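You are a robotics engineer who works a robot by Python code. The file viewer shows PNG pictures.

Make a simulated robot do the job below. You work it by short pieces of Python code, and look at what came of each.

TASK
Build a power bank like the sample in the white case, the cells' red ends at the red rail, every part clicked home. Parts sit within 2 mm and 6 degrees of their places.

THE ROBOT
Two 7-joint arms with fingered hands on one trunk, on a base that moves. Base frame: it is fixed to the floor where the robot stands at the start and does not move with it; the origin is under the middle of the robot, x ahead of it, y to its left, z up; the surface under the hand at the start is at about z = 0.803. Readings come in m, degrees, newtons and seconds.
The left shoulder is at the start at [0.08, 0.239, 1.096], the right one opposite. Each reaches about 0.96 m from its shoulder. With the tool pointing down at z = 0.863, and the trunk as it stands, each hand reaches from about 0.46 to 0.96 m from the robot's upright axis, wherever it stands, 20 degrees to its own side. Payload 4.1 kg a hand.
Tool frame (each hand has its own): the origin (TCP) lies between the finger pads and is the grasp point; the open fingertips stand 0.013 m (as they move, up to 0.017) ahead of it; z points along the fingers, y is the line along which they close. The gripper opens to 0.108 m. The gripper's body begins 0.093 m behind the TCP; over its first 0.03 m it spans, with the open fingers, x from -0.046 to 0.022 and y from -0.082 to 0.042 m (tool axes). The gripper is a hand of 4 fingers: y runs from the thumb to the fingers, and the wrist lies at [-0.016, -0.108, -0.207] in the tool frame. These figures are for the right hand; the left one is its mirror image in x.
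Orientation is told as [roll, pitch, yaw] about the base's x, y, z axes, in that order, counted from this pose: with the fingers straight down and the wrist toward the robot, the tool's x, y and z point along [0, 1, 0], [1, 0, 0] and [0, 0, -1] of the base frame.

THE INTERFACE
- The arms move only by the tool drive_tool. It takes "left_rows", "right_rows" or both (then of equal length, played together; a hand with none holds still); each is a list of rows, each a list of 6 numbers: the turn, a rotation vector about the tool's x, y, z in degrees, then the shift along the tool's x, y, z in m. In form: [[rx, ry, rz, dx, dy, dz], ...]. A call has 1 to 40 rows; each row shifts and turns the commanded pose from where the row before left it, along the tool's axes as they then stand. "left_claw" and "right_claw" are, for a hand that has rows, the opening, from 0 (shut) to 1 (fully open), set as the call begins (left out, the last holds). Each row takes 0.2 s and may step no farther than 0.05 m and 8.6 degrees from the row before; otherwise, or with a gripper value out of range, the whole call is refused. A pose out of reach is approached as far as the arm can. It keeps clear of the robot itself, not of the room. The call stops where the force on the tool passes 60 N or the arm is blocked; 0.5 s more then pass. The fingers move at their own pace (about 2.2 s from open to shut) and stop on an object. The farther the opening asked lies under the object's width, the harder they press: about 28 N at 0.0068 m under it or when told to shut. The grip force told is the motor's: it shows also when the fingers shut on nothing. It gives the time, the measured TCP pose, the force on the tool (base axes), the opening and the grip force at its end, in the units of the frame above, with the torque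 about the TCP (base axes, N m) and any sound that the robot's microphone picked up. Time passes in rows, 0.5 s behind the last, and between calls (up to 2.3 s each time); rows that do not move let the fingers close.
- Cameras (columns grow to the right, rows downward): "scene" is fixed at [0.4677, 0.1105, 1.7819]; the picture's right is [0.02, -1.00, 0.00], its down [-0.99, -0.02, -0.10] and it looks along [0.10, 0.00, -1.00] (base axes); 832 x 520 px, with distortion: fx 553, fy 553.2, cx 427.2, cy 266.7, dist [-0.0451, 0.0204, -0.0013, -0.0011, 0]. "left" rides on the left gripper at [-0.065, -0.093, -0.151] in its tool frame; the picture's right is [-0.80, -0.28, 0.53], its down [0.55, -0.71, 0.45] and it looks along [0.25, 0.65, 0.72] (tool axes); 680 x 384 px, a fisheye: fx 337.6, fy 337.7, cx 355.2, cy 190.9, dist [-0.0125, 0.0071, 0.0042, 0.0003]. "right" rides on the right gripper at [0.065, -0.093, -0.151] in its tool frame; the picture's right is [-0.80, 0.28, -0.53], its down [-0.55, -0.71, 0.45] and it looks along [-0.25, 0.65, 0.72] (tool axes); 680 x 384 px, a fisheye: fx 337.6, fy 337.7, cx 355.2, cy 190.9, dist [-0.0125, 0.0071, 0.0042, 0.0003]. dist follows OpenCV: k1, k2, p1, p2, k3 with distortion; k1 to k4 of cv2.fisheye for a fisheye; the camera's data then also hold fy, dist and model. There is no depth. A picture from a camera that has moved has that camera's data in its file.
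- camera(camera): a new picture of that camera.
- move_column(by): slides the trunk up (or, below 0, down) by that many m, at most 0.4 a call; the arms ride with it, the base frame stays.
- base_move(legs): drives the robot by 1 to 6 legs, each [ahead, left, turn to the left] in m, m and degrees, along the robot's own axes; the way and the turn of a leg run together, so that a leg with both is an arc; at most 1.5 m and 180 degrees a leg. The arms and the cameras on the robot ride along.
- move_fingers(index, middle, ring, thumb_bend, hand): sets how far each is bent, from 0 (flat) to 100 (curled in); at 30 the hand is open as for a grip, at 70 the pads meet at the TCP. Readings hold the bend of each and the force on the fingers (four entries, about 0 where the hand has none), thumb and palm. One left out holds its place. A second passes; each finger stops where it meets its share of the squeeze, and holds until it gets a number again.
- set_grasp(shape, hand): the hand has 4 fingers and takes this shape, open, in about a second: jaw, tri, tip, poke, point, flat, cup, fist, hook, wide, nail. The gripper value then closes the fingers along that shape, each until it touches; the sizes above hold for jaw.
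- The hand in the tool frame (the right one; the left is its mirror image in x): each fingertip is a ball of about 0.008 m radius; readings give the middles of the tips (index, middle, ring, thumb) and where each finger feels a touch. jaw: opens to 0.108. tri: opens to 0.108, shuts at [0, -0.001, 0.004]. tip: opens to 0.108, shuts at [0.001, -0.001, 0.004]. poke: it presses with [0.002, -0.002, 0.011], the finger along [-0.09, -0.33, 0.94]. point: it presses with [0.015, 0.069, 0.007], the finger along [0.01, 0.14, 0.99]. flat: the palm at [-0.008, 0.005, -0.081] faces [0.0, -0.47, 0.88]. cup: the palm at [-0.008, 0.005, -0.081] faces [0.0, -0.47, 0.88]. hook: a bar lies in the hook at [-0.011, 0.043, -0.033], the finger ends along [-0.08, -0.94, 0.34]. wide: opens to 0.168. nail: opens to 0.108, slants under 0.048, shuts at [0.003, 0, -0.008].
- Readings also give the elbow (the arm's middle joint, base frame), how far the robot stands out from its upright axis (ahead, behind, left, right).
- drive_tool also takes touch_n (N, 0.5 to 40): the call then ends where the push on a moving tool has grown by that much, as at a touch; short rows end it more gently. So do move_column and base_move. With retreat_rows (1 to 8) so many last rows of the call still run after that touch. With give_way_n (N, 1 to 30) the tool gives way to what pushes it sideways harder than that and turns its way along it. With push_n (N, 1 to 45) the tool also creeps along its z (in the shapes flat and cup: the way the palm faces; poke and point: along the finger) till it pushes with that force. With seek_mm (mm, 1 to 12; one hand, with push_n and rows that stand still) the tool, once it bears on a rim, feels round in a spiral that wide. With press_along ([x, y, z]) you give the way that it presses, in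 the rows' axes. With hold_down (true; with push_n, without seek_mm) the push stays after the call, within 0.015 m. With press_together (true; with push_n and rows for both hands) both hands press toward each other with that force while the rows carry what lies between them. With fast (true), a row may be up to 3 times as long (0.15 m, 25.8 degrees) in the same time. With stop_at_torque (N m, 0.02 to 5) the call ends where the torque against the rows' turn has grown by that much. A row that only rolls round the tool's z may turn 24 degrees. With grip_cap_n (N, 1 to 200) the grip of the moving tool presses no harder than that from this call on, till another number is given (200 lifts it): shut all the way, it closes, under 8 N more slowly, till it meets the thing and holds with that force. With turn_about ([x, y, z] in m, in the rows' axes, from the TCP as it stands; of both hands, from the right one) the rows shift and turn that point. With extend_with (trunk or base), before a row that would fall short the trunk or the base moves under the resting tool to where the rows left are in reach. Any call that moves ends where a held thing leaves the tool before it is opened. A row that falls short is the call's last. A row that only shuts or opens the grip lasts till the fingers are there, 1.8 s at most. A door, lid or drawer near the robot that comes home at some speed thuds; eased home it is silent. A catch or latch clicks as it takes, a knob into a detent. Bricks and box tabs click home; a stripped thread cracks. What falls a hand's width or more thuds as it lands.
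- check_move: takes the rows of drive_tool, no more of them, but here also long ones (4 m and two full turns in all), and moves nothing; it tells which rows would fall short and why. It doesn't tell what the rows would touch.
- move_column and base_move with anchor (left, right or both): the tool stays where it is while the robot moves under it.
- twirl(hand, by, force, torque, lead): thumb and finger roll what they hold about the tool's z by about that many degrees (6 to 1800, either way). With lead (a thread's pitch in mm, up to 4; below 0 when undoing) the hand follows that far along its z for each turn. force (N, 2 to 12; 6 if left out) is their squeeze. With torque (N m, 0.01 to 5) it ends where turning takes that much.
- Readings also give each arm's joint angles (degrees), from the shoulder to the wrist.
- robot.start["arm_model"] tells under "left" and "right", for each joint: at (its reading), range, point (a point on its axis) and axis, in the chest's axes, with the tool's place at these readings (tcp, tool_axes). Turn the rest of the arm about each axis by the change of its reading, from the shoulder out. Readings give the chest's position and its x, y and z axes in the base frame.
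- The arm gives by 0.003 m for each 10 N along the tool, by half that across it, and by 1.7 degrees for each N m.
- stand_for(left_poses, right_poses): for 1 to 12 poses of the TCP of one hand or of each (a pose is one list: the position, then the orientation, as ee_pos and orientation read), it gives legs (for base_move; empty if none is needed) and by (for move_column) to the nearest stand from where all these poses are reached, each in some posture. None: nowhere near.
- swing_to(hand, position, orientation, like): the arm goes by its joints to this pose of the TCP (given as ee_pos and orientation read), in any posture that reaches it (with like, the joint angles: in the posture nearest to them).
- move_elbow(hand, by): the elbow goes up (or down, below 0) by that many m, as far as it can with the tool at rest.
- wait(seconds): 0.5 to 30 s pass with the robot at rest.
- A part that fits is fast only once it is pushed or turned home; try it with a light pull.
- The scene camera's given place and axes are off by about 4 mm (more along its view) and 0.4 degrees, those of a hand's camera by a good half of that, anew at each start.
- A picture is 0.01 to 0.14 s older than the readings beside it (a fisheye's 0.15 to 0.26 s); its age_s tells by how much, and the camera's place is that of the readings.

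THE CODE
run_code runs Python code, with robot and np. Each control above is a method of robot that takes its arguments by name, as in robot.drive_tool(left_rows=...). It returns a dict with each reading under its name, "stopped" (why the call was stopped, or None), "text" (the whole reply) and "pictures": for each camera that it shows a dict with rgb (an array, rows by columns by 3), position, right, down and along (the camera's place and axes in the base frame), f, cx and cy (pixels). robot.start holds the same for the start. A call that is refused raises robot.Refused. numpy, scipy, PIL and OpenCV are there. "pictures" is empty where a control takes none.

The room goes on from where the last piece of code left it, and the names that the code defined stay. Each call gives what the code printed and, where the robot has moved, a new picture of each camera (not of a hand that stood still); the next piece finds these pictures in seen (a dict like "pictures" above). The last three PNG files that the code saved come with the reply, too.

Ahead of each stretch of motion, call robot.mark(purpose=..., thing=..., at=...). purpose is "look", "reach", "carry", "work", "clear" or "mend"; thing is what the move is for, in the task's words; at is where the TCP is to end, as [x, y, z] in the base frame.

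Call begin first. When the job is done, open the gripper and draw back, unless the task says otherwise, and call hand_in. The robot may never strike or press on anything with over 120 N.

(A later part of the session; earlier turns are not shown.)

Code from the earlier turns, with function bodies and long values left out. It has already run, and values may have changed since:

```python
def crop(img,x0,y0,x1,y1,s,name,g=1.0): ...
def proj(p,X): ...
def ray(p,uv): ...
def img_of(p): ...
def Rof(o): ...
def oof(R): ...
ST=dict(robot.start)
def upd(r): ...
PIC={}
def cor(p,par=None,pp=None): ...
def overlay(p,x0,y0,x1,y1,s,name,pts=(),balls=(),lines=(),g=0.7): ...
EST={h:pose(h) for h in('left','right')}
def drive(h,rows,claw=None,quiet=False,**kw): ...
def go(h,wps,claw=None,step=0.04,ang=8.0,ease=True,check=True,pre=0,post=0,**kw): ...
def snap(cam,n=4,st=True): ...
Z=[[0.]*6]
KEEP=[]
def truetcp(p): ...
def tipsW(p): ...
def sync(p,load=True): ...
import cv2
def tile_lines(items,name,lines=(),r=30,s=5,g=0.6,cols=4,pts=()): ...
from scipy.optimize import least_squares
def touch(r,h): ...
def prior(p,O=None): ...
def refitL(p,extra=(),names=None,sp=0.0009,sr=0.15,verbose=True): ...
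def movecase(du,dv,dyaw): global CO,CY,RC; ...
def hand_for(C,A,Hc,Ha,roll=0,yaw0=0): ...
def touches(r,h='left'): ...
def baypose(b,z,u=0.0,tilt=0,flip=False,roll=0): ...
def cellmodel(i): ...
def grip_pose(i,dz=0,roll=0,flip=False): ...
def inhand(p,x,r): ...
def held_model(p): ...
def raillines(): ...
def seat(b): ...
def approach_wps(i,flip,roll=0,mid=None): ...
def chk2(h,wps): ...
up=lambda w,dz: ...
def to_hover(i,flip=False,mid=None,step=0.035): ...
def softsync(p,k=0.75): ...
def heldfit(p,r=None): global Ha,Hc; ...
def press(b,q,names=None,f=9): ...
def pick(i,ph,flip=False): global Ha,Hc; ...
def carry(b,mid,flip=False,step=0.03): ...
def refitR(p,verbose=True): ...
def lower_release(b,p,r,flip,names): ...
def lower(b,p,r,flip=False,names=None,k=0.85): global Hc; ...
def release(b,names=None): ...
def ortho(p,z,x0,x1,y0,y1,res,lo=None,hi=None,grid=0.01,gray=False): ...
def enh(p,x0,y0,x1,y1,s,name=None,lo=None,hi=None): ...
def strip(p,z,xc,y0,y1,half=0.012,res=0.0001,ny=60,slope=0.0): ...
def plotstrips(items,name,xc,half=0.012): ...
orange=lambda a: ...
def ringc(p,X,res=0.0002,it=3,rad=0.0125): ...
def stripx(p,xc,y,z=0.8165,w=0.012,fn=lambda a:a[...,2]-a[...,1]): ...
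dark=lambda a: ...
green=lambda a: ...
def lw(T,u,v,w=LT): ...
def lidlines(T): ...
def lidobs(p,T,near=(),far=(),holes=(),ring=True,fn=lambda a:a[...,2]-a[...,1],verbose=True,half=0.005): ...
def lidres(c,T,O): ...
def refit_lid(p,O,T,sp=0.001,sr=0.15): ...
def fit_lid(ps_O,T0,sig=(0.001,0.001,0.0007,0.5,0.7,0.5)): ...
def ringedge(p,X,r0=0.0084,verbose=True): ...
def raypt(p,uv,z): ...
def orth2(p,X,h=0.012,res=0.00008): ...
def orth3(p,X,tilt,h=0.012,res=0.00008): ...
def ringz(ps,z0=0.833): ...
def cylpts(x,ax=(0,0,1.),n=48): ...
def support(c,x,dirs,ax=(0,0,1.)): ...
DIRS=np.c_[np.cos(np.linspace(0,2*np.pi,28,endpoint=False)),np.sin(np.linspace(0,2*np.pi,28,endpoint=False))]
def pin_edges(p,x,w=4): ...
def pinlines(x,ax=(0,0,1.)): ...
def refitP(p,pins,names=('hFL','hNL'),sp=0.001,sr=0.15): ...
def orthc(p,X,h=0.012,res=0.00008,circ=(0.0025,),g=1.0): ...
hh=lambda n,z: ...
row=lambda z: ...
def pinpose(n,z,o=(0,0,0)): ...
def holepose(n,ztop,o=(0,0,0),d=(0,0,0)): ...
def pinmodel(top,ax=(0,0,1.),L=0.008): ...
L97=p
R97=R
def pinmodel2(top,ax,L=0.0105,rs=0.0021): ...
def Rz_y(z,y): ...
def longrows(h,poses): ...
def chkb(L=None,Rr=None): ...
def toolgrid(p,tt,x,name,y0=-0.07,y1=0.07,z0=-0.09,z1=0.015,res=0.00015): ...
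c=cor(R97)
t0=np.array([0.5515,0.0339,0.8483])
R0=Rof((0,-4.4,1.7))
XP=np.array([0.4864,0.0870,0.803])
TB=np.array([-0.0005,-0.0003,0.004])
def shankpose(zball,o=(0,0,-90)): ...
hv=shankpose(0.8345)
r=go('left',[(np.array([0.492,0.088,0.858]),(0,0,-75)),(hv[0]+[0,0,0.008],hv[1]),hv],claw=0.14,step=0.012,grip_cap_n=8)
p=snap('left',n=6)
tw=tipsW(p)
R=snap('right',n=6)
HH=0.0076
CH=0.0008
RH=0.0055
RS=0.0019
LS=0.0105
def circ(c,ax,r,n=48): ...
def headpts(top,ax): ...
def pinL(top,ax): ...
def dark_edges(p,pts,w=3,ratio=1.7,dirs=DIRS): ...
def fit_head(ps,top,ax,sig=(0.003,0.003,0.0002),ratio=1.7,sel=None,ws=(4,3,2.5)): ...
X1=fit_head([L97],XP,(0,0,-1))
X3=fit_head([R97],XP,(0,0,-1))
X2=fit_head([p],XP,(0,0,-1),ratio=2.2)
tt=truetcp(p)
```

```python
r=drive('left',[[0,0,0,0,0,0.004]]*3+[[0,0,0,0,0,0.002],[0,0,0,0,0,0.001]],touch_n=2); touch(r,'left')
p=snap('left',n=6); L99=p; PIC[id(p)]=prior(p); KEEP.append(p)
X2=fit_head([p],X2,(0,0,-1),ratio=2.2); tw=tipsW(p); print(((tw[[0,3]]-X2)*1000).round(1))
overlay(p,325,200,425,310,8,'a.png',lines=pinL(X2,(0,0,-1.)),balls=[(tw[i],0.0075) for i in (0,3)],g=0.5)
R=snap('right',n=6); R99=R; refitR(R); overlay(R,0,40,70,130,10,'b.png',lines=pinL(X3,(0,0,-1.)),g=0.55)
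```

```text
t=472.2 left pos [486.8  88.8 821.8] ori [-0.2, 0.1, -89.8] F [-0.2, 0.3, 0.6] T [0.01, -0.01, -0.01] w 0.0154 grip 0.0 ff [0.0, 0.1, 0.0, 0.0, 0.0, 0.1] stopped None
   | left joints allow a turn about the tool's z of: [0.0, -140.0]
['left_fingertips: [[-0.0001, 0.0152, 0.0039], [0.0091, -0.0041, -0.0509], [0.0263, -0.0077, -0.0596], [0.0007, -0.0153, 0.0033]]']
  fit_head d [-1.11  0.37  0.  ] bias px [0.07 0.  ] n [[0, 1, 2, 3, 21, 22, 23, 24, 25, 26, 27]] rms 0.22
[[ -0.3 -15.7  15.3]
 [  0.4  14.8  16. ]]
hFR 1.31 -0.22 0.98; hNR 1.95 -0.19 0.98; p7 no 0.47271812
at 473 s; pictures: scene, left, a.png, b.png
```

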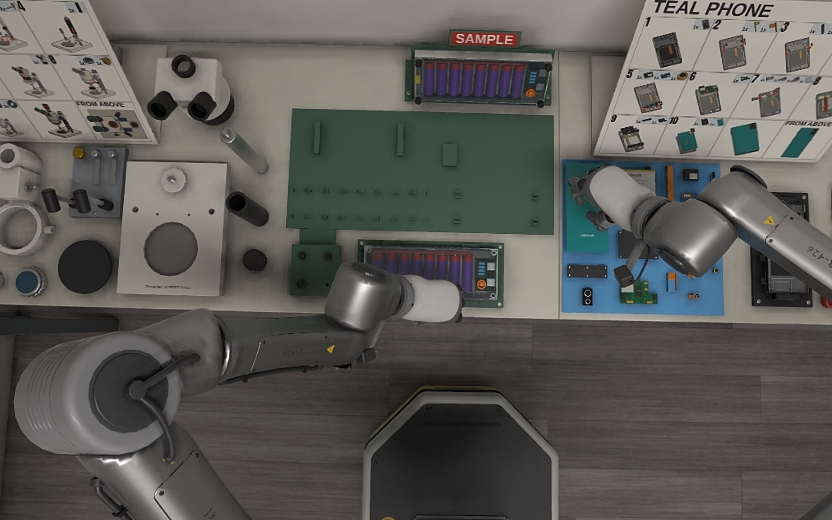

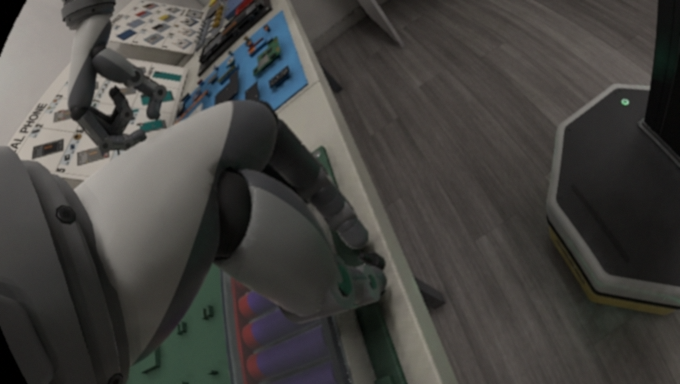

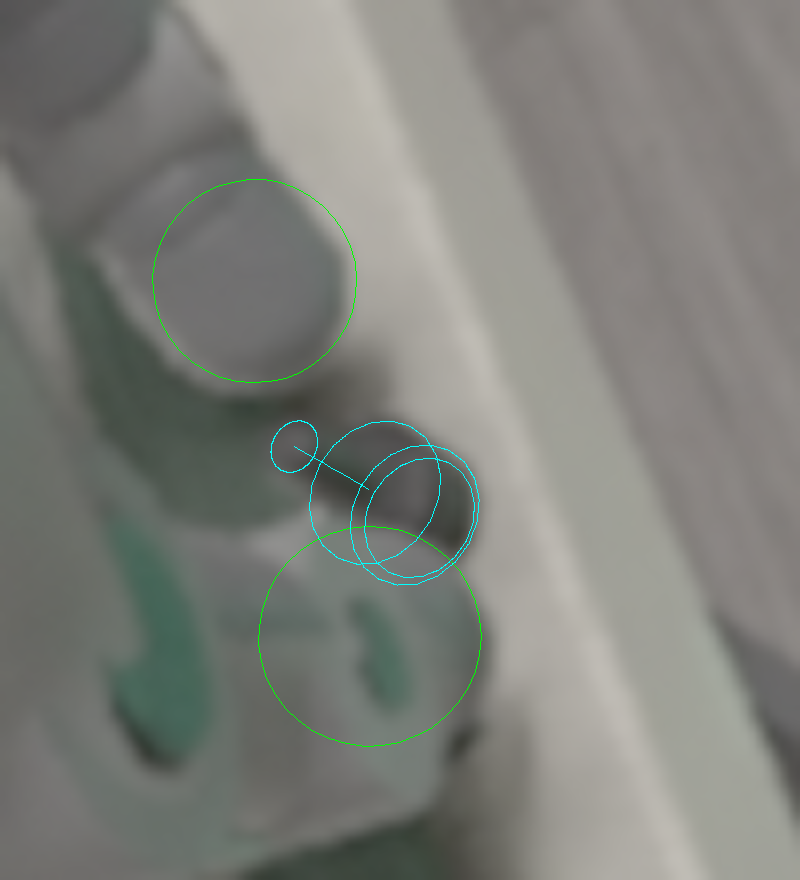

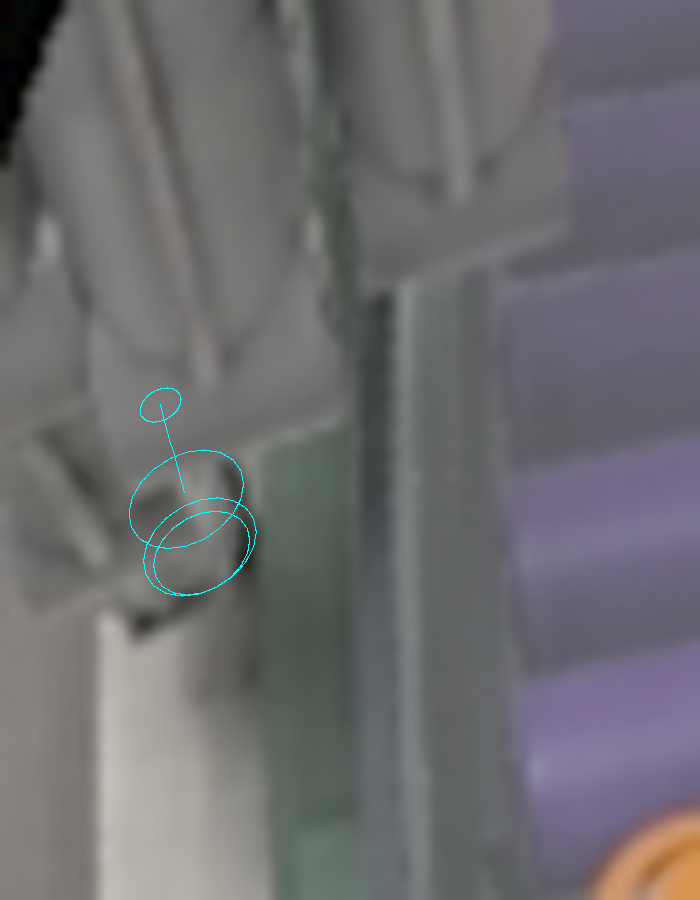

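```python
r=drive('left',[[0,0,0,0,-0.0003,0.0007]],touch_n=2)
r=drive('left',Z*3,claw=0.01,grip_cap_n=9); touch(r,'left')
p=snap('left',n=6); L100=p; PIC[id(p)]=prior(p); KEEP.append(p)
tw=tipsW(p); print(((tw[[0,3]]-X2)*1000).round(1)); print(ST['left_finger forces'],ST['left_grip_force'],ST['left_width'])
overlay(p,325,200,425,310,8,'a.png',lines=pinL(X2,(0,0,-1.)),balls=[(tw[i],0.0075) for i in (0,3)],g=0.5)
```

```text
t=473.7 left pos [487.1  89.2 821.7] ori [-0.2, 0.0, -89.8] F [0.5, -0.1, 0.1] T [0.02, 0.02, 0.05] w 0.0154 grip 0.1 ff [0.0, 0.0, 0.1, 0.0, 0.0, 0.1] stopped None
   | left joints allow a turn about the tool's z of: [0.0, -140.0]
t=475.6 left pos [487.2  89.  821.4] ori [-0.2, 0.1, -89.8] F [-0.3, -0.4, -0.3] T [0.04, 0.01, 0.01] w 0.0017 grip 3.8 ff [3.3, 0.1, 0.1, 0.0, 3.3, 0.0] stopped None
   | left joints allow a turn about the tool's z of: [0.0, -140.0]
['left_fingertips: [[-0.0019, 0.0063, 0.0041], [0.0091, -0.004, -0.06], [0.0267, -0.0053, -0.0677], [-0.001, -0.0094, 0.0027]]', 'left_touch: [[0.0009, 0.0005, 0.0041], -, -, [0.0009, -0.0028, 0.0036]]']
[[-1.9 -6.4 14.8]
 [-1.   9.3 16.2]]
[3.0, 0.0, 0.1, 0.0, 3.2, 0.1] 4.2 0.0018
at 476 s; pictures: scene, left, a.png
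```

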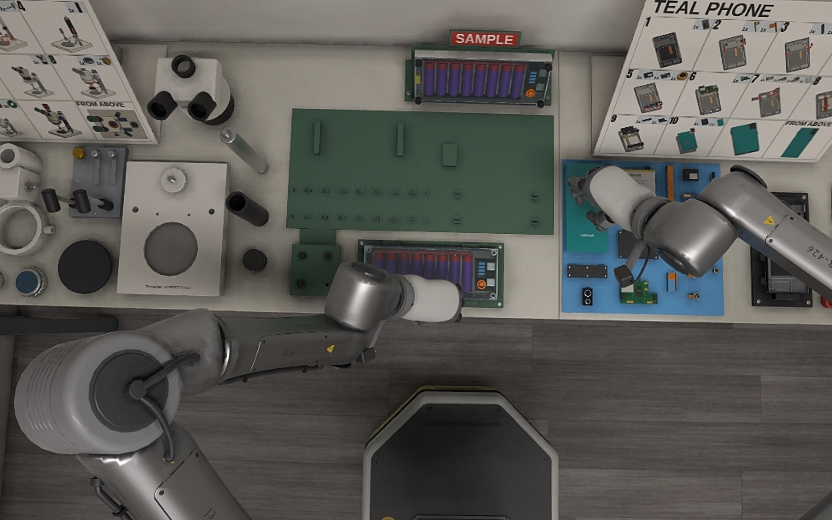

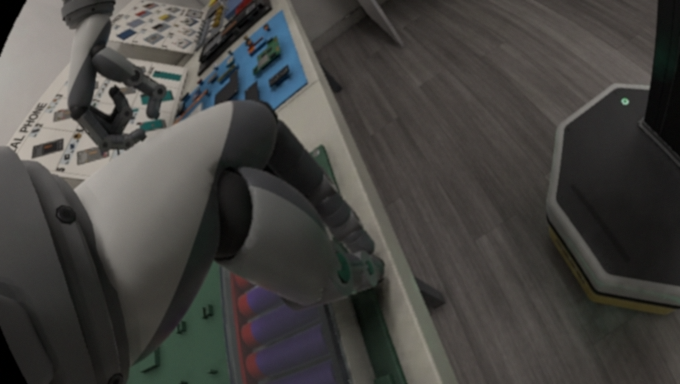

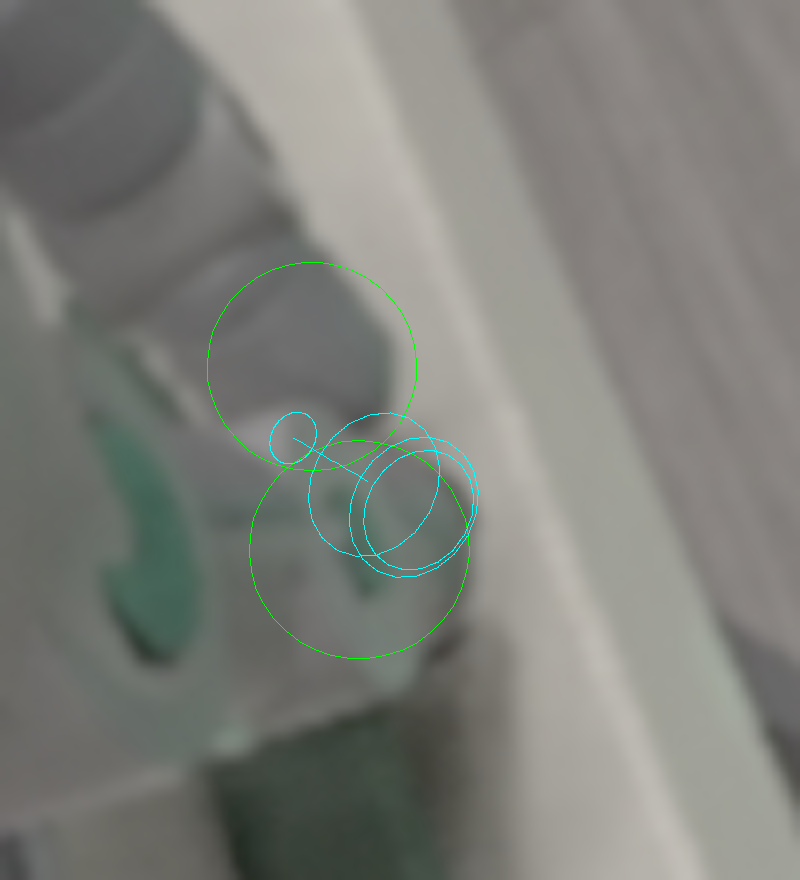

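```python
r=robot.camera(camera='left'); print([k for k in r]); print(r['text'][:600])
TT=[]
for i in range(4):
    r=upd(robot.wait(seconds=0.5)); t=touches(r); TT.append([t[0],t[3]]); print(t[0],t[3],r['left_fingertips'][0],r['left_fingertips'][3],r['left_finger forces'])
print(np.mean(TT,0)*1000)
```

```text
['stopped', 'text', 'taken', 'pictures']
taken
[0.0009, 0.002, 0.0026] [0.0011, -0.0029, 0.003] [-0.0024, 0.0069, 0.0043] [-0.001, -0.0094, 0.0027] [3.6, 0.0, 0.0, 0.0, 3.4, 0.0]
[0.001, 0.0015, 0.004] [0.0006, -0.0031, 0.0026] [-0.0024, 0.0069, 0.0043] [-0.001, -0.0094, 0.0027] [3.4, 0.0, 0.1, 0.1, 3.5, 0.0]
[0.0011, 0.0019, 0.0037] [0.0018, -0.003, 0.0022] [-0.0024, 0.0069, 0.0043] [-0.001, -0.0094, 0.0027] [3.5, 0.0, 0.0, 0.0, 3.5, 0.0]
[0.001, 0.0008, 0.0045] [0.0011, -0.0027, 0.0029] [-0.0024, 0.0069, 0.0043] [-0.001, -0.0094, 0.0027] [3.5, 0.0, 0.1, 0.0, 3.5, 0.1]
[[ 1.     1.55   3.7  ]
 [ 1.15  -2.925  2.675]]
at 478 s; pictures: scene
```

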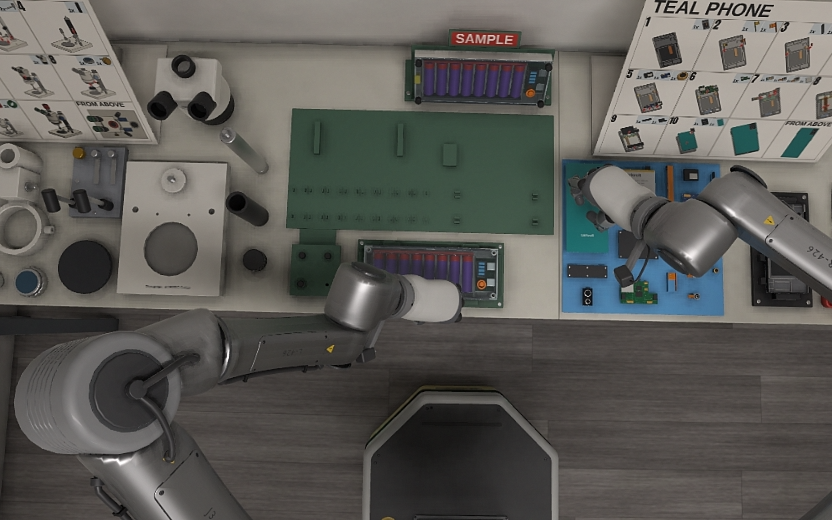

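```python
r=drive('left',Z*2,claw=0.12); touch(r,'left')
p=snap('left',n=8); L101=p; PIC[id(p)]=prior(p); KEEP.append(p)
X2=fit_head([p],X2+[0.001,0.0005,0],(0,0,-1),ratio=2.0); tw=tipsW(p); print(((tw[[0,3]]-X2)*1000).round(1))
tt=truetcp(p); print('pin in tool',(tt[1].T@(X2-tt[0])*1000).round(2))
overlay(p,325,200,425,310,8,'a.png',lines=pinL(X2,(0,0,-1.)),balls=[(tw[i],0.0075) for i in (0,3)],g=0.5)
crop(img_of(p),325,200,425,310,8,'b.png',g=0.5)
```

```text
t=479.9 left pos [487.2  89.  821.4] ori [-0.2, 0.1, -89.8] F [-0.2, -0.7, -0.3] T [0.02, -0.02, -0.03] w 0.0127 grip 0.1 ff [0.0, 0.0, 0.0, 0.0, 0.0, 0.0] stopped None
   | left joints allow a turn about the tool's z of: [0.0, -140.0]
['left_fingertips: [[-0.0009, 0.0145, 0.0038], [0.0094, -0.0039, -0.0542], [0.0271, -0.0072, -0.0606], [0.0003, -0.0147, 0.003]]']
  fit_head d [-0.08  1.11  0.  ] bias px [0.04 0.  ] n [[0, 1, 2, 22, 23, 24, 25, 26, 27]] rms 0.39
[[ -1.7 -16.2  15. ]
 [ -0.5  13.   15.9]]
pin in tool [ 0.84 -1.64 18.88]
at 480 s; pictures: scene, left, a.png, b.png
```

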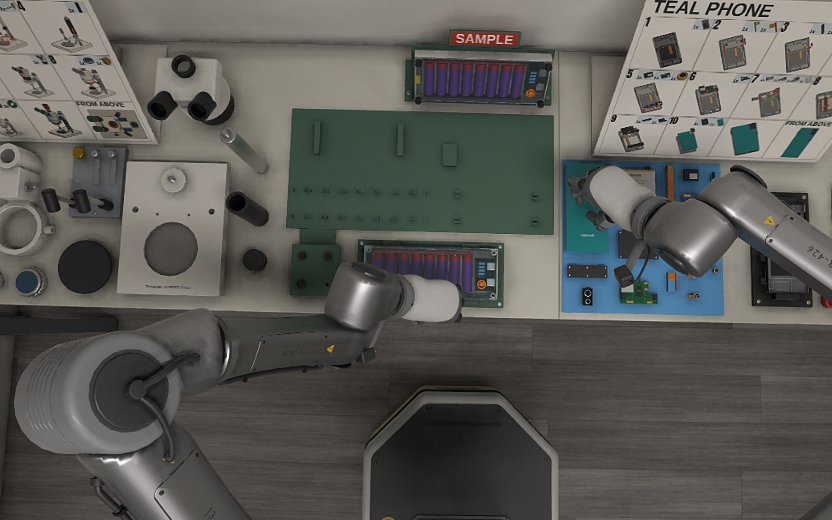

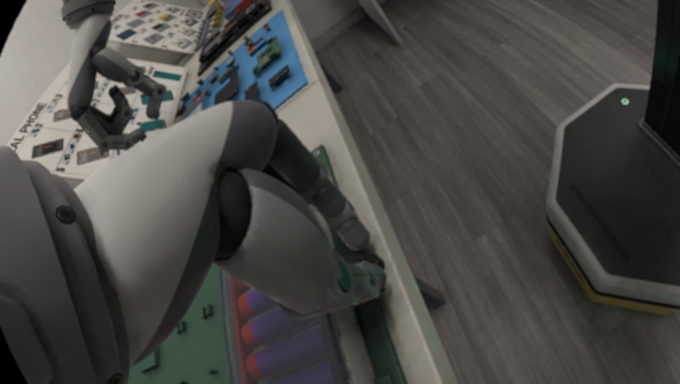

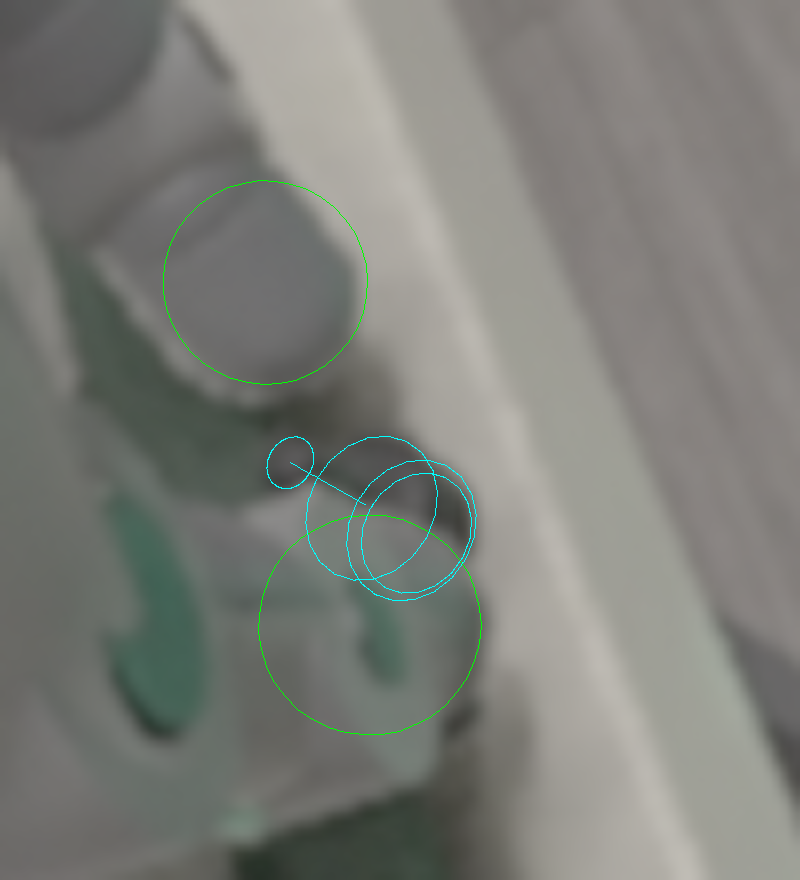

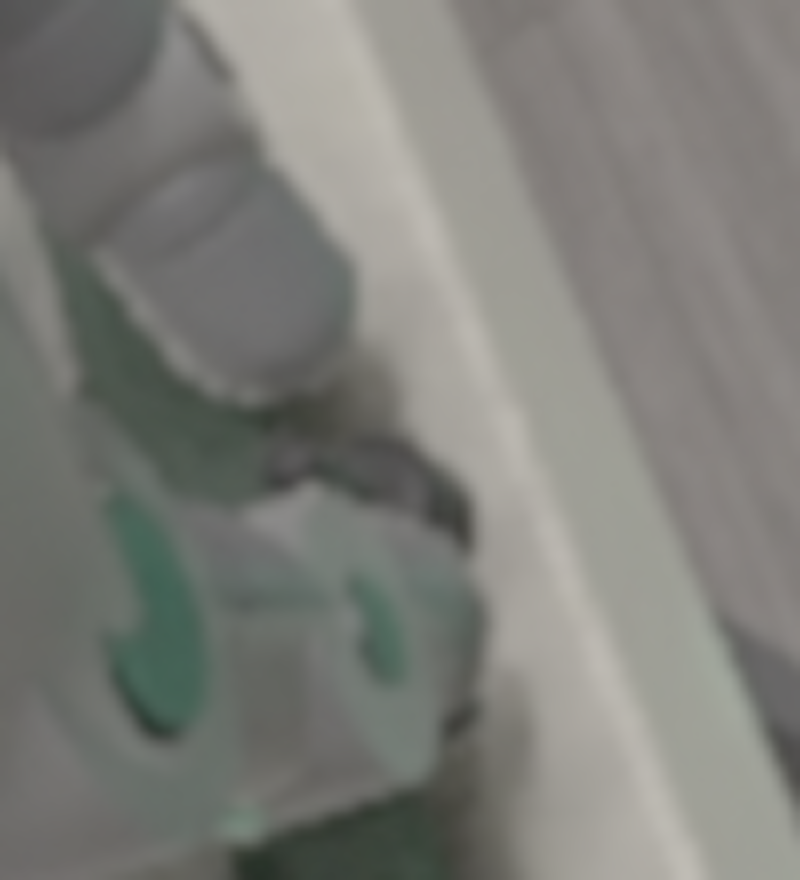

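```python
r=drive('left',[[0,0,0,0.0012,-0.0002,0.0002],[0,0,0,0.0011,-0.0001,0.0001]],touch_n=2)
p=snap('left',n=8); L102=p; PIC[id(p)]=prior(p); KEEP.append(p)
X2=fit_head([p],X2,(0,0,-1),ratio=2.0); tw=tipsW(p); print(((tw[[0,3]]-X2)*1000).round(1))
tt=truetcp(p); print('pin in tool',(tt[1].T@(X2-tt[0])*1000).round(2))
overlay(p,325,200,425,310,8,'a.png',lines=pinL(X2,(0,0,-1.)),balls=[(tw[i],0.0075) for i in (0,3)],g=0.5)
```

```text
t=481.0 left pos [486.8  88.8 820.9] ori [-0.2, 0.0, -89.8] F [0.0, 0.1, -0.7] T [0.01, 0.0, 0.02] w 0.0128 grip 0.0 ff [0.0, 0.0, 0.0, 0.0, 0.0, 0.0] stopped None
   | left joints allow a turn about the tool's z of: [0.0, -150.0]
  fit_head d [-1.7  -0.71  0.01] bias px [0.17 0.  ] n [[0, 1, 2, 16, 22, 23, 24, 25, 26, 27]] rms 0.36
[[ -0.6 -15.6  14.3]
 [  0.6  13.6  15.2]]
pin in tool [-0.26 -1.07 18.16]
at 482 s; pictures: scene, a.png
```

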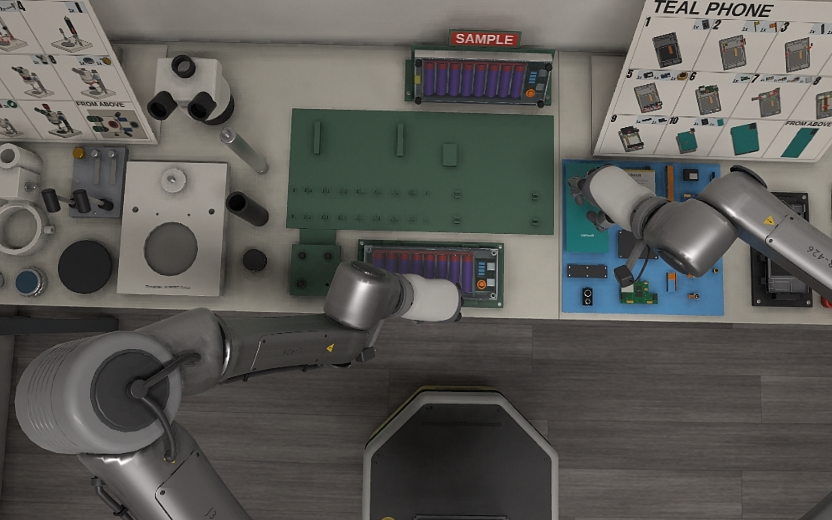

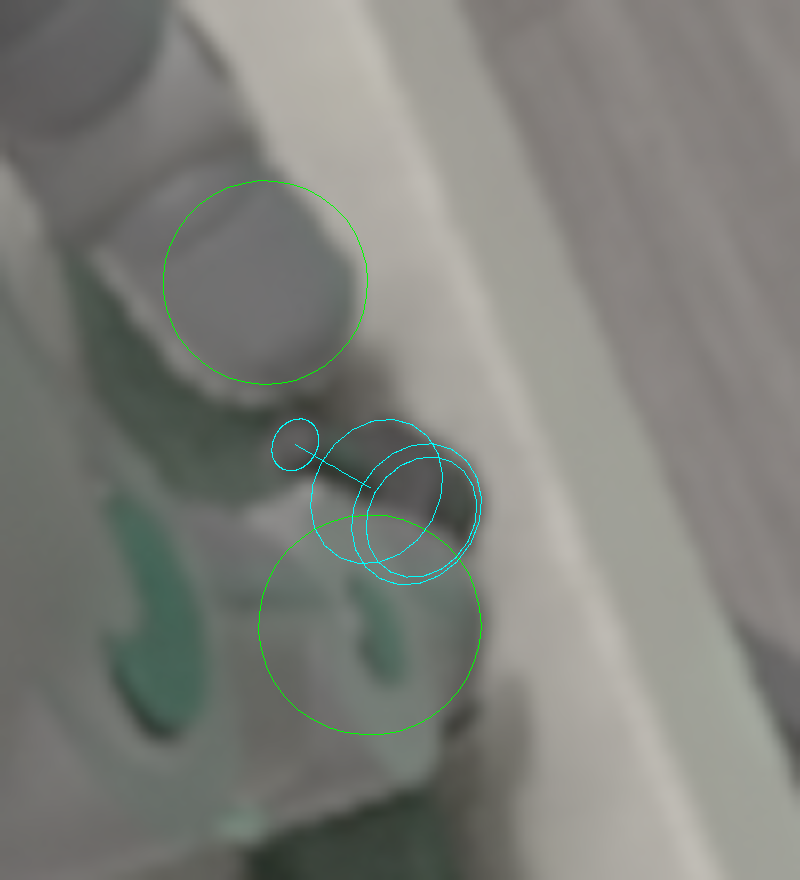

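```python
r=drive('left',[[0,0,0,0.0013,0,0]])
p=snap('left',n=8); L103=p; PIC[id(p)]=prior(p); KEEP.append(p)
X2=fit_head([p],X2,(0,0,-1),ratio=2.0); tw=tipsW(p); print(((tw[[0,3]]-X2)*1000).round(1))
tt=truetcp(p); print('pin in tool',(tt[1].T@(X2-tt[0])*1000).round(2))
overlay(p,325,200,425,310,8,'a.png',lines=pinL(X2,(0,0,-1.)),balls=[(tw[i],0.0075) for i in (0,3)],g=0.5)
```

```text
t=481.9 left pos [489.   90.  822.3] ori [-0.2, 0.0, -89.9] F [0.7, 0.1, -0.3] T [0.03, 0.01, 0.01] w 0.0128 grip 0.1 ff [0.0, 0.0, 0.0, 0.0, 0.1, 0.0] stopped None
   | left joints allow a turn about the tool's z of: [0.0, -150.0]
  fit_head d [1.21 0.89 0.01] bias px [0.09 0.  ] n [[0, 1, 2, 3, 20, 21, 22, 23, 24, 25, 26, 27]] rms 0.21
[[  0.5 -15.3  15.7]
 [  1.6  13.9  16.6]]
pin in tool [-1.35 -0.76 19.56]
at 482 s; pictures: scene, a.png
```

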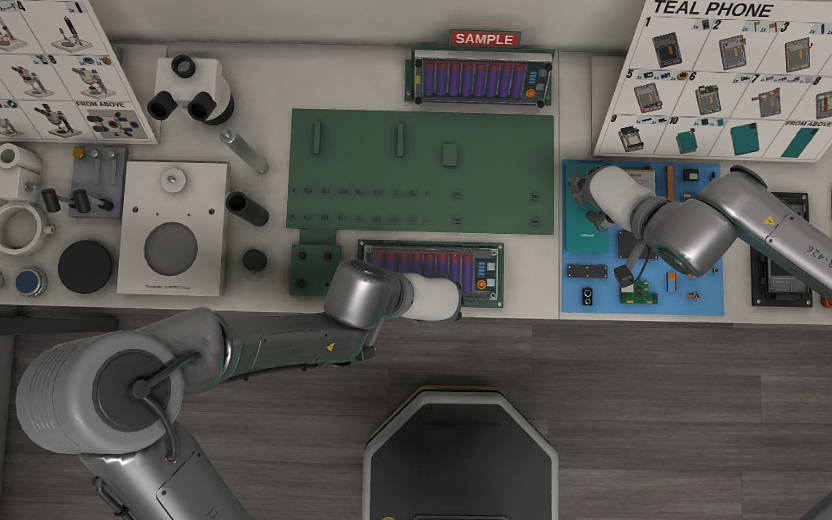

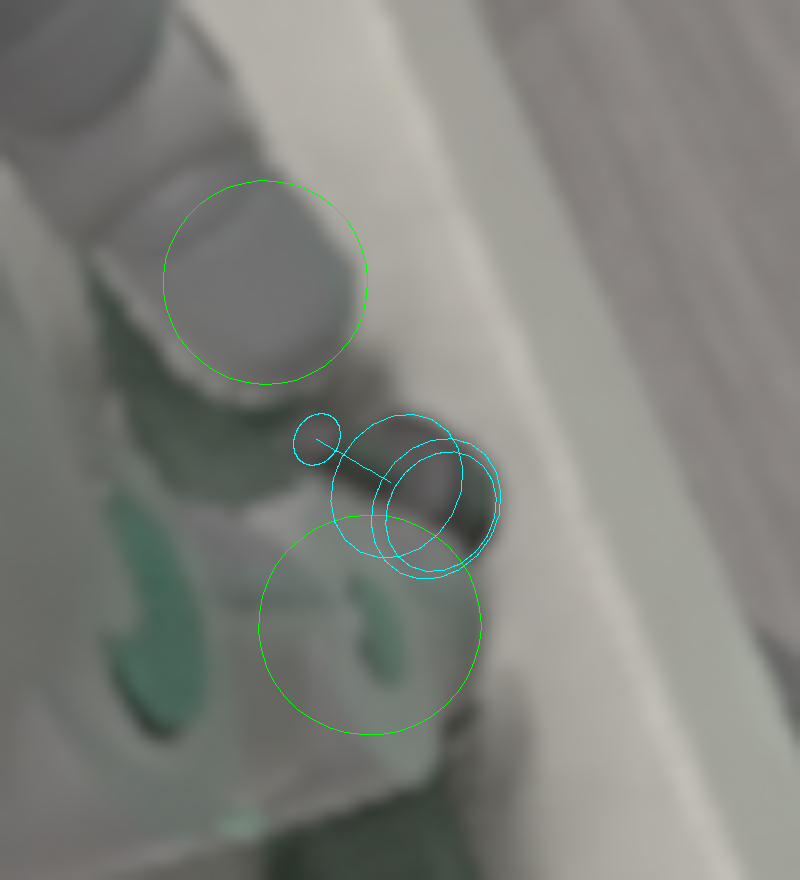

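```python
r=drive('left',Z*4,claw=0.004,grip_cap_n=7); touch(r,'left')
p=snap('left',n=6); L104=p; PIC[id(p)]=prior(p); KEEP.append(p)
print(ST['left_fingertips'],ST['left_touch'],ST['left_finger forces'],ST['left_grip_force'],ST['left_width'])
overlay(p,325,200,425,310,8,'a.png',lines=pinL(X2,(0,0,-1.)),g=0.5)
```

```text
t=484.2 left pos [489.2  89.9 822.1] ori [-0.2, 0.0, -89.8] F [0.0, 0.4, 0.0] T [-0.01, -0.01, 0.01] w 0.0 grip 3.5 ff [2.9, 0.0, 0.0, 0.0, 2.8, 0.1] stopped None
   | left joints allow a turn about the tool's z of: [0.0, -150.0]
['left_fingertips: [[-0.001, 0.0083, 0.0046], [0.0087, -0.004, -0.0589], [0.0279, -0.0067, -0.067], [-0.0013, -0.0088, 0.0027]]', 'left_touch: [[-0.0012, 0.0028, 0.0041], -, -, [-0.0017, -0.0024, 0.0039]]']
[[-0.001, 0.0083, 0.0046], [0.0087, -0.004, -0.0589], [0.0273, -0.0061, -0.0676], [-0.0013, -0.0088, 0.0027]] [[-0.0024, 0.003, 0.0043], None, None, [-0.0026, -0.0029, 0.0041]] [2.8, 0.1, 0.0, 0.0, 2.8, 0.0] 3.2 0.0
at 485 s; pictures: scene, left, a.png
```

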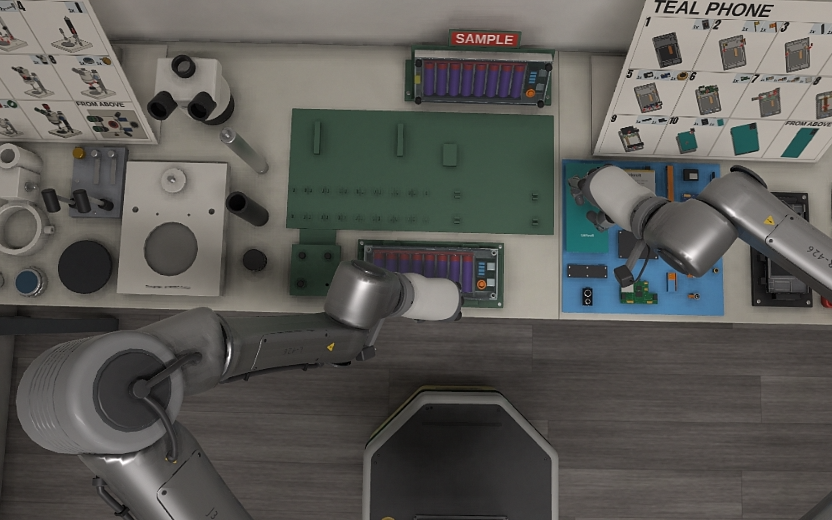

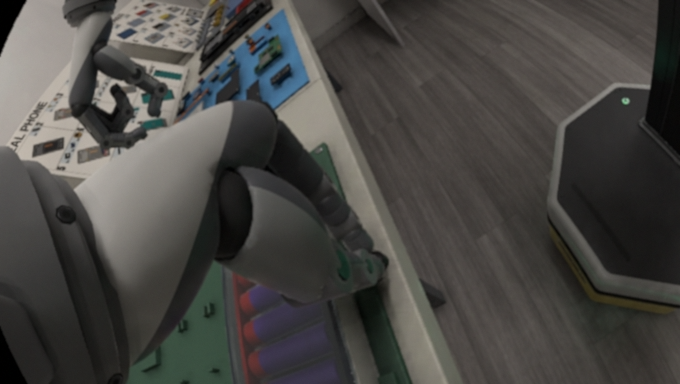

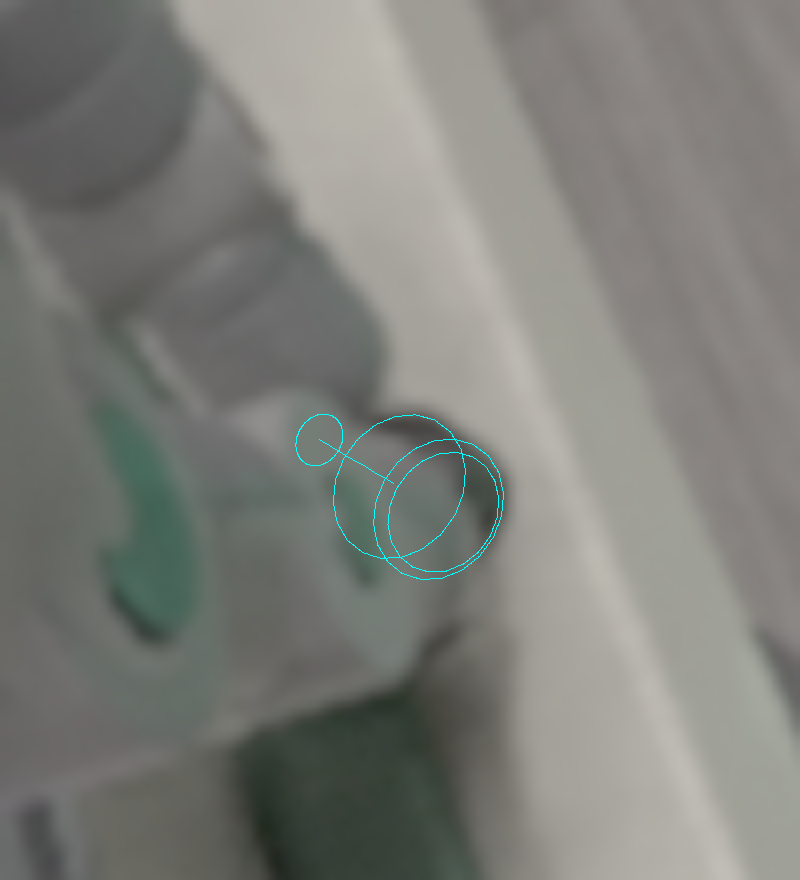

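```python
def pin_in_tool(p,zt=0.0185):
    tt=truetcp(p); X=tt[0]+tt[1]@np.array([-0.001,-0.001,zt]); X=fit_head([p],X,-tt[1][:,2]*-1*1 if False else tt[1][:,2],sig=(0.003,0.003,0.00002),ratio=2.0)
    h=tt[1].T@(X-tt[0]); print('pin in tool',(h*1000).round(2)); return X
for pp in (L99,L101,L102,L103): pin_in_tool(pp)
r=drive('left',Z+[[0,0,0,-0.0011,0,0.0002]],claw=0.10)
p=snap('left',n=8); L105=p; PIC[id(p)]=prior(p); KEEP.append(p)
X2=pin_in_tool(p)
overlay(p,325,200,425,310,8,'a.png',lines=pinL(X2,(0,0,-1.)),g=0.5)
```

```text
fit_head d [ 1.   -0.09  0.  ] bias px [0.04 0.  ] n [[0, 1, 2, 3, 15, 21, 22, 23, 24, 25, 26, 27]] rms 0.21
pin in tool [-0.   -0.91 18.5 ]
  fit_head d [1.69 0.87 0.  ] bias px [0.04 0.  ] n [[0, 1, 2, 22, 23, 24, 25, 26, 27]] rms 0.39
pin in tool [ 0.69 -1.87 18.5 ]
  fit_head d [ 0.83 -0.12  0.  ] bias px [0.16 0.  ] n [[0, 1, 2, 16, 22, 23, 24, 25, 26, 27]] rms 0.37
pin in tool [-0.17 -0.88 18.5 ]
  fit_head d [-0.63  0.34  0.  ] bias px [0.1 0. ] n [[0, 1, 2, 3, 20, 21, 22, 23, 24, 25, 26, 27]] rms 0.22
pin in tool [-1.63 -1.34 18.5 ]
t=486.3 left pos [490.3  89.8 819.7] ori [-0.2, 0.1, -89.8] F [0.6, 0.1, 0.3] T [-0.02, -0.02, -0.02] w 0.0092 grip 0.1 ff [0.0, 0.0, 0.0, 0.0, 0.0, 0.0] stopped None
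   | left joints allow a turn about the tool's z of: [0.0, -150.0]
  fit_head d [-0.37  0.39  0.  ] bias px [0.06 0.  ] n [[0, 1, 2, 3, 20, 21, 22, 23, 24, 25, 26, 27]] rms 0.15
pin in tool [-1.37 -1.39 18.5 ]
at 487 s; pictures: scene, left, a.png
```

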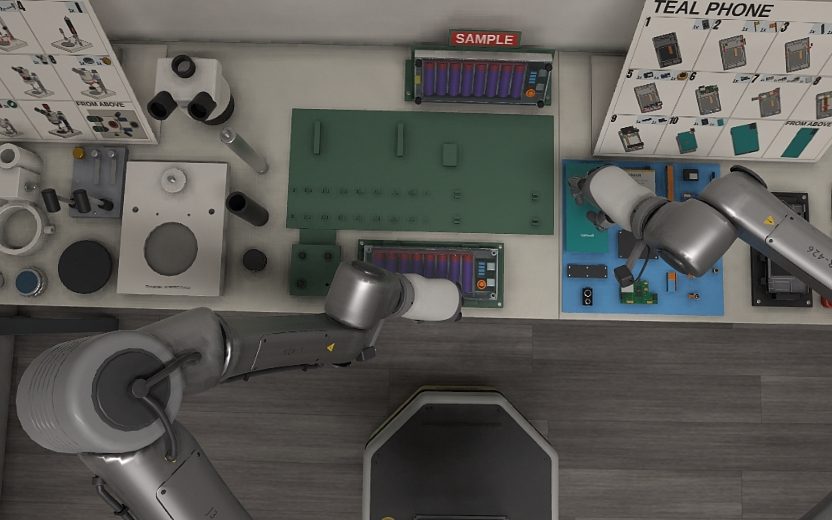

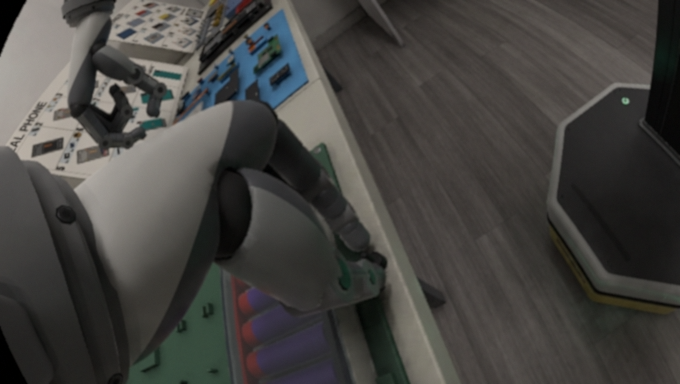

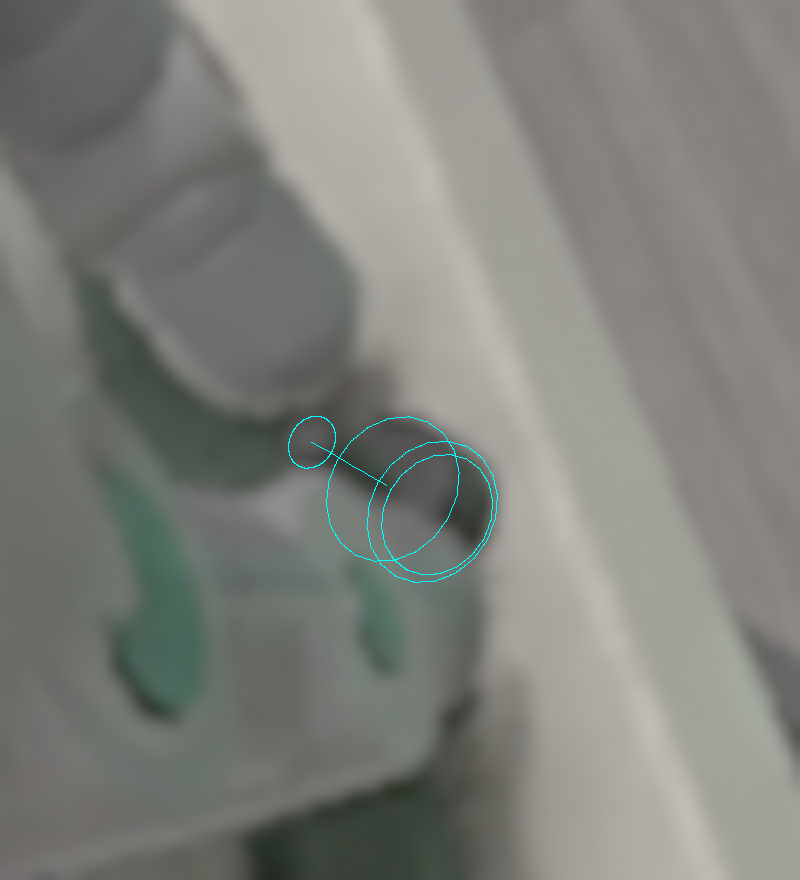

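```python
r=drive('left',[[0,0,0,-0.0005,0,0]])
p=snap('left',n=8); L106=p; PIC[id(p)]=prior(p); KEEP.append(p)
X2=pin_in_tool(p); tt=truetcp(p); h=tt[1].T@(X2-tt[0])
if -0.00125<h[0]<-0.0005:
    r=drive('left',Z*2,claw=0.0,grip_cap_n=6); touch(r,'left')
    p=snap('left',n=6); L107=p; PIC[id(p)]=prior(p); KEEP.append(p)
    print(ST['left_fingertips'],ST['left_touch'],ST['left_finger forces'],ST['left_grip_force'],ST['left_width'])
    tt=truetcp(p); X2=tt[0]+tt[1]@h
overlay(p,325,200,425,310,8,'a.png',lines=pinL(X2,(0,0,-1.)),g=0.5)
```

```text
t=487.1 left pos [490.4  89.7 819.9] ori [-0.2, 0.0, -89.8] F [0.3, 0.1, 0.0] T [0.01, -0.01, 0.01] w 0.0092 grip 0.0 ff [0.1, 0.1, 0.1, 0.1, 0.0, 0.1] stopped None
   | left joints allow a turn about the tool's z of: [0.0, -150.0]
  fit_head d [-0.39  0.4   0.  ] bias px [0.09 0.  ] n [[0, 1, 2, 3, 20, 21, 22, 23, 24, 25, 26, 27]] rms 0.2
pin in tool [-1.39 -1.4  18.5 ]
at 488 s; pictures: scene, a.png
```

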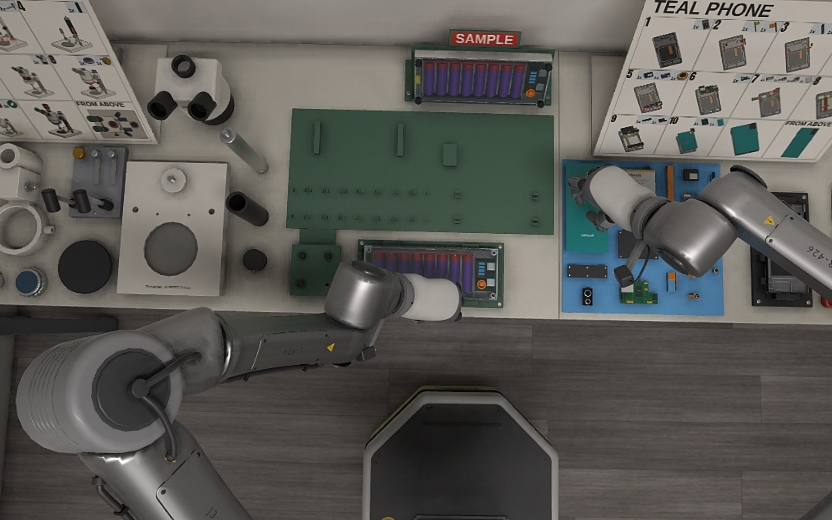

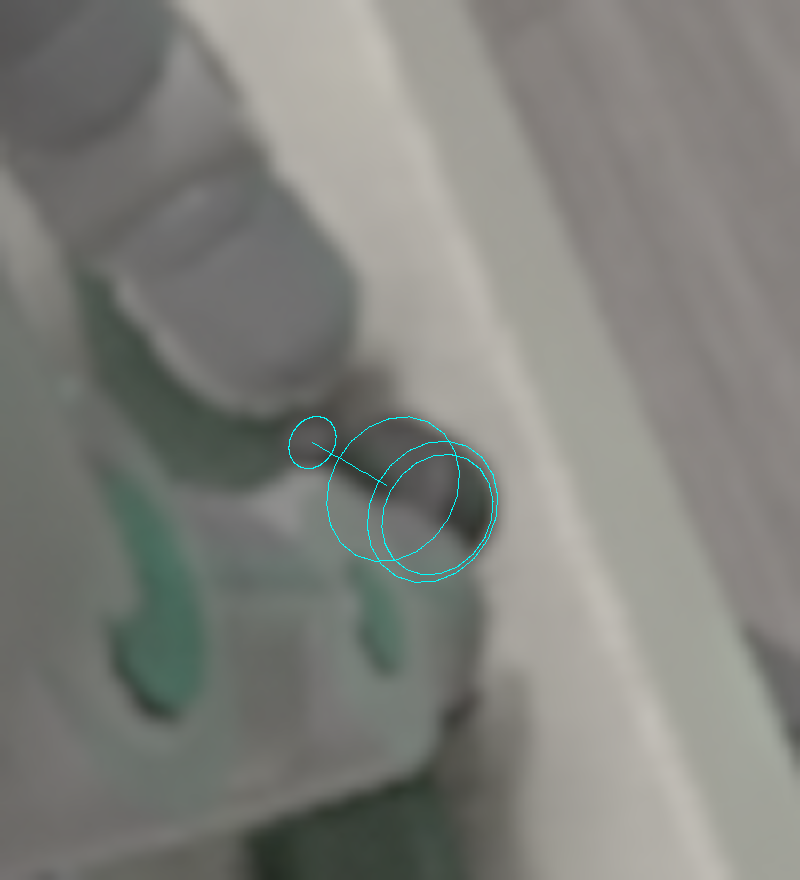

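```python
r=drive('left',[[0,0,0,-0.0006,0,0]])
p=snap('left',n=8); L106=p; PIC[id(p)]=prior(p); KEEP.append(p)
X2=pin_in_tool(p); tt=truetcp(p); h=tt[1].T@(X2-tt[0])
if -0.00145<h[0]<-0.0005:
    r=drive('left',Z*2,claw=0.0,grip_cap_n=6); touch(r,'left')
    p=snap('left',n=6); L107=p; PIC[id(p)]=prior(p); KEEP.append(p)
    print(ST['left_fingertips'],ST['left_touch'],ST['left_finger forces'],ST['left_grip_force'],ST['left_width'])
    tt=truetcp(p); X2=tt[0]+tt[1]@h
overlay(p,325,200,425,310,8,'a.png',lines=pinL(X2,(0,0,-1.)),g=0.5)
```

```text
t=488.1 left pos [488.5  89.2 821.6] ori [-0.2, 0.1, -89.8] F [0.5, 0.0, 1.6] T [0.04, 0.0, 0.01] w 0.0092 grip 0.1 ff [0.0, 0.0, 0.1, 0.0, 0.1, 0.0] stopped None
   | left joints allow a turn about the tool's z of: [0.0, -140.0]
  fit_head d [0.19 0.87 0.  ] bias px [0.04 0.  ] n [[0, 1, 2, 21, 22, 23, 24, 25, 26, 27]] rms 0.17
pin in tool [-0.81 -1.87 18.5 ]
t=489.7 left pos [488.6  89.  821.1] ori [-0.2, 0.1, -89.8] F [-0.1, 0.0, 0.7] T [0.0, -0.01, -0.02] w 0.0 grip 5.6 ff [6.0, 0.1, 0.0, 0.1, 6.2, 0.0] stopped None
   | left joints allow a turn about the tool's z of: [0.0, -140.0]
['left_fingertips: [[-0.0003, 0.0084, 0.0051], [0.0089, -0.0042, -0.0556], [0.0269, -0.0076, -0.0643], [-0.0007, -0.0083, 0.0037]]', 'left_touch: [[-0.0008, 0.0026, 0.0039], -, -, [-0.0002, -0.002, 0.0041]]']
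[[-0.0018, 0.0081, 0.0056], [0.0087, -0.0034, -0.0594], [0.0267, -0.006, -0.0685], [-0.0007, -0.0083, 0.0037]] [[-0.0014, 0.0036, 0.0055], None, None, [-0.0004, -0.0021, 0.0042]] [6.3, 0.0, 0.0, 0.0, 6.2, 0.0] 5.6 0.0
at 490 s; pictures: scene, left, a.png
```

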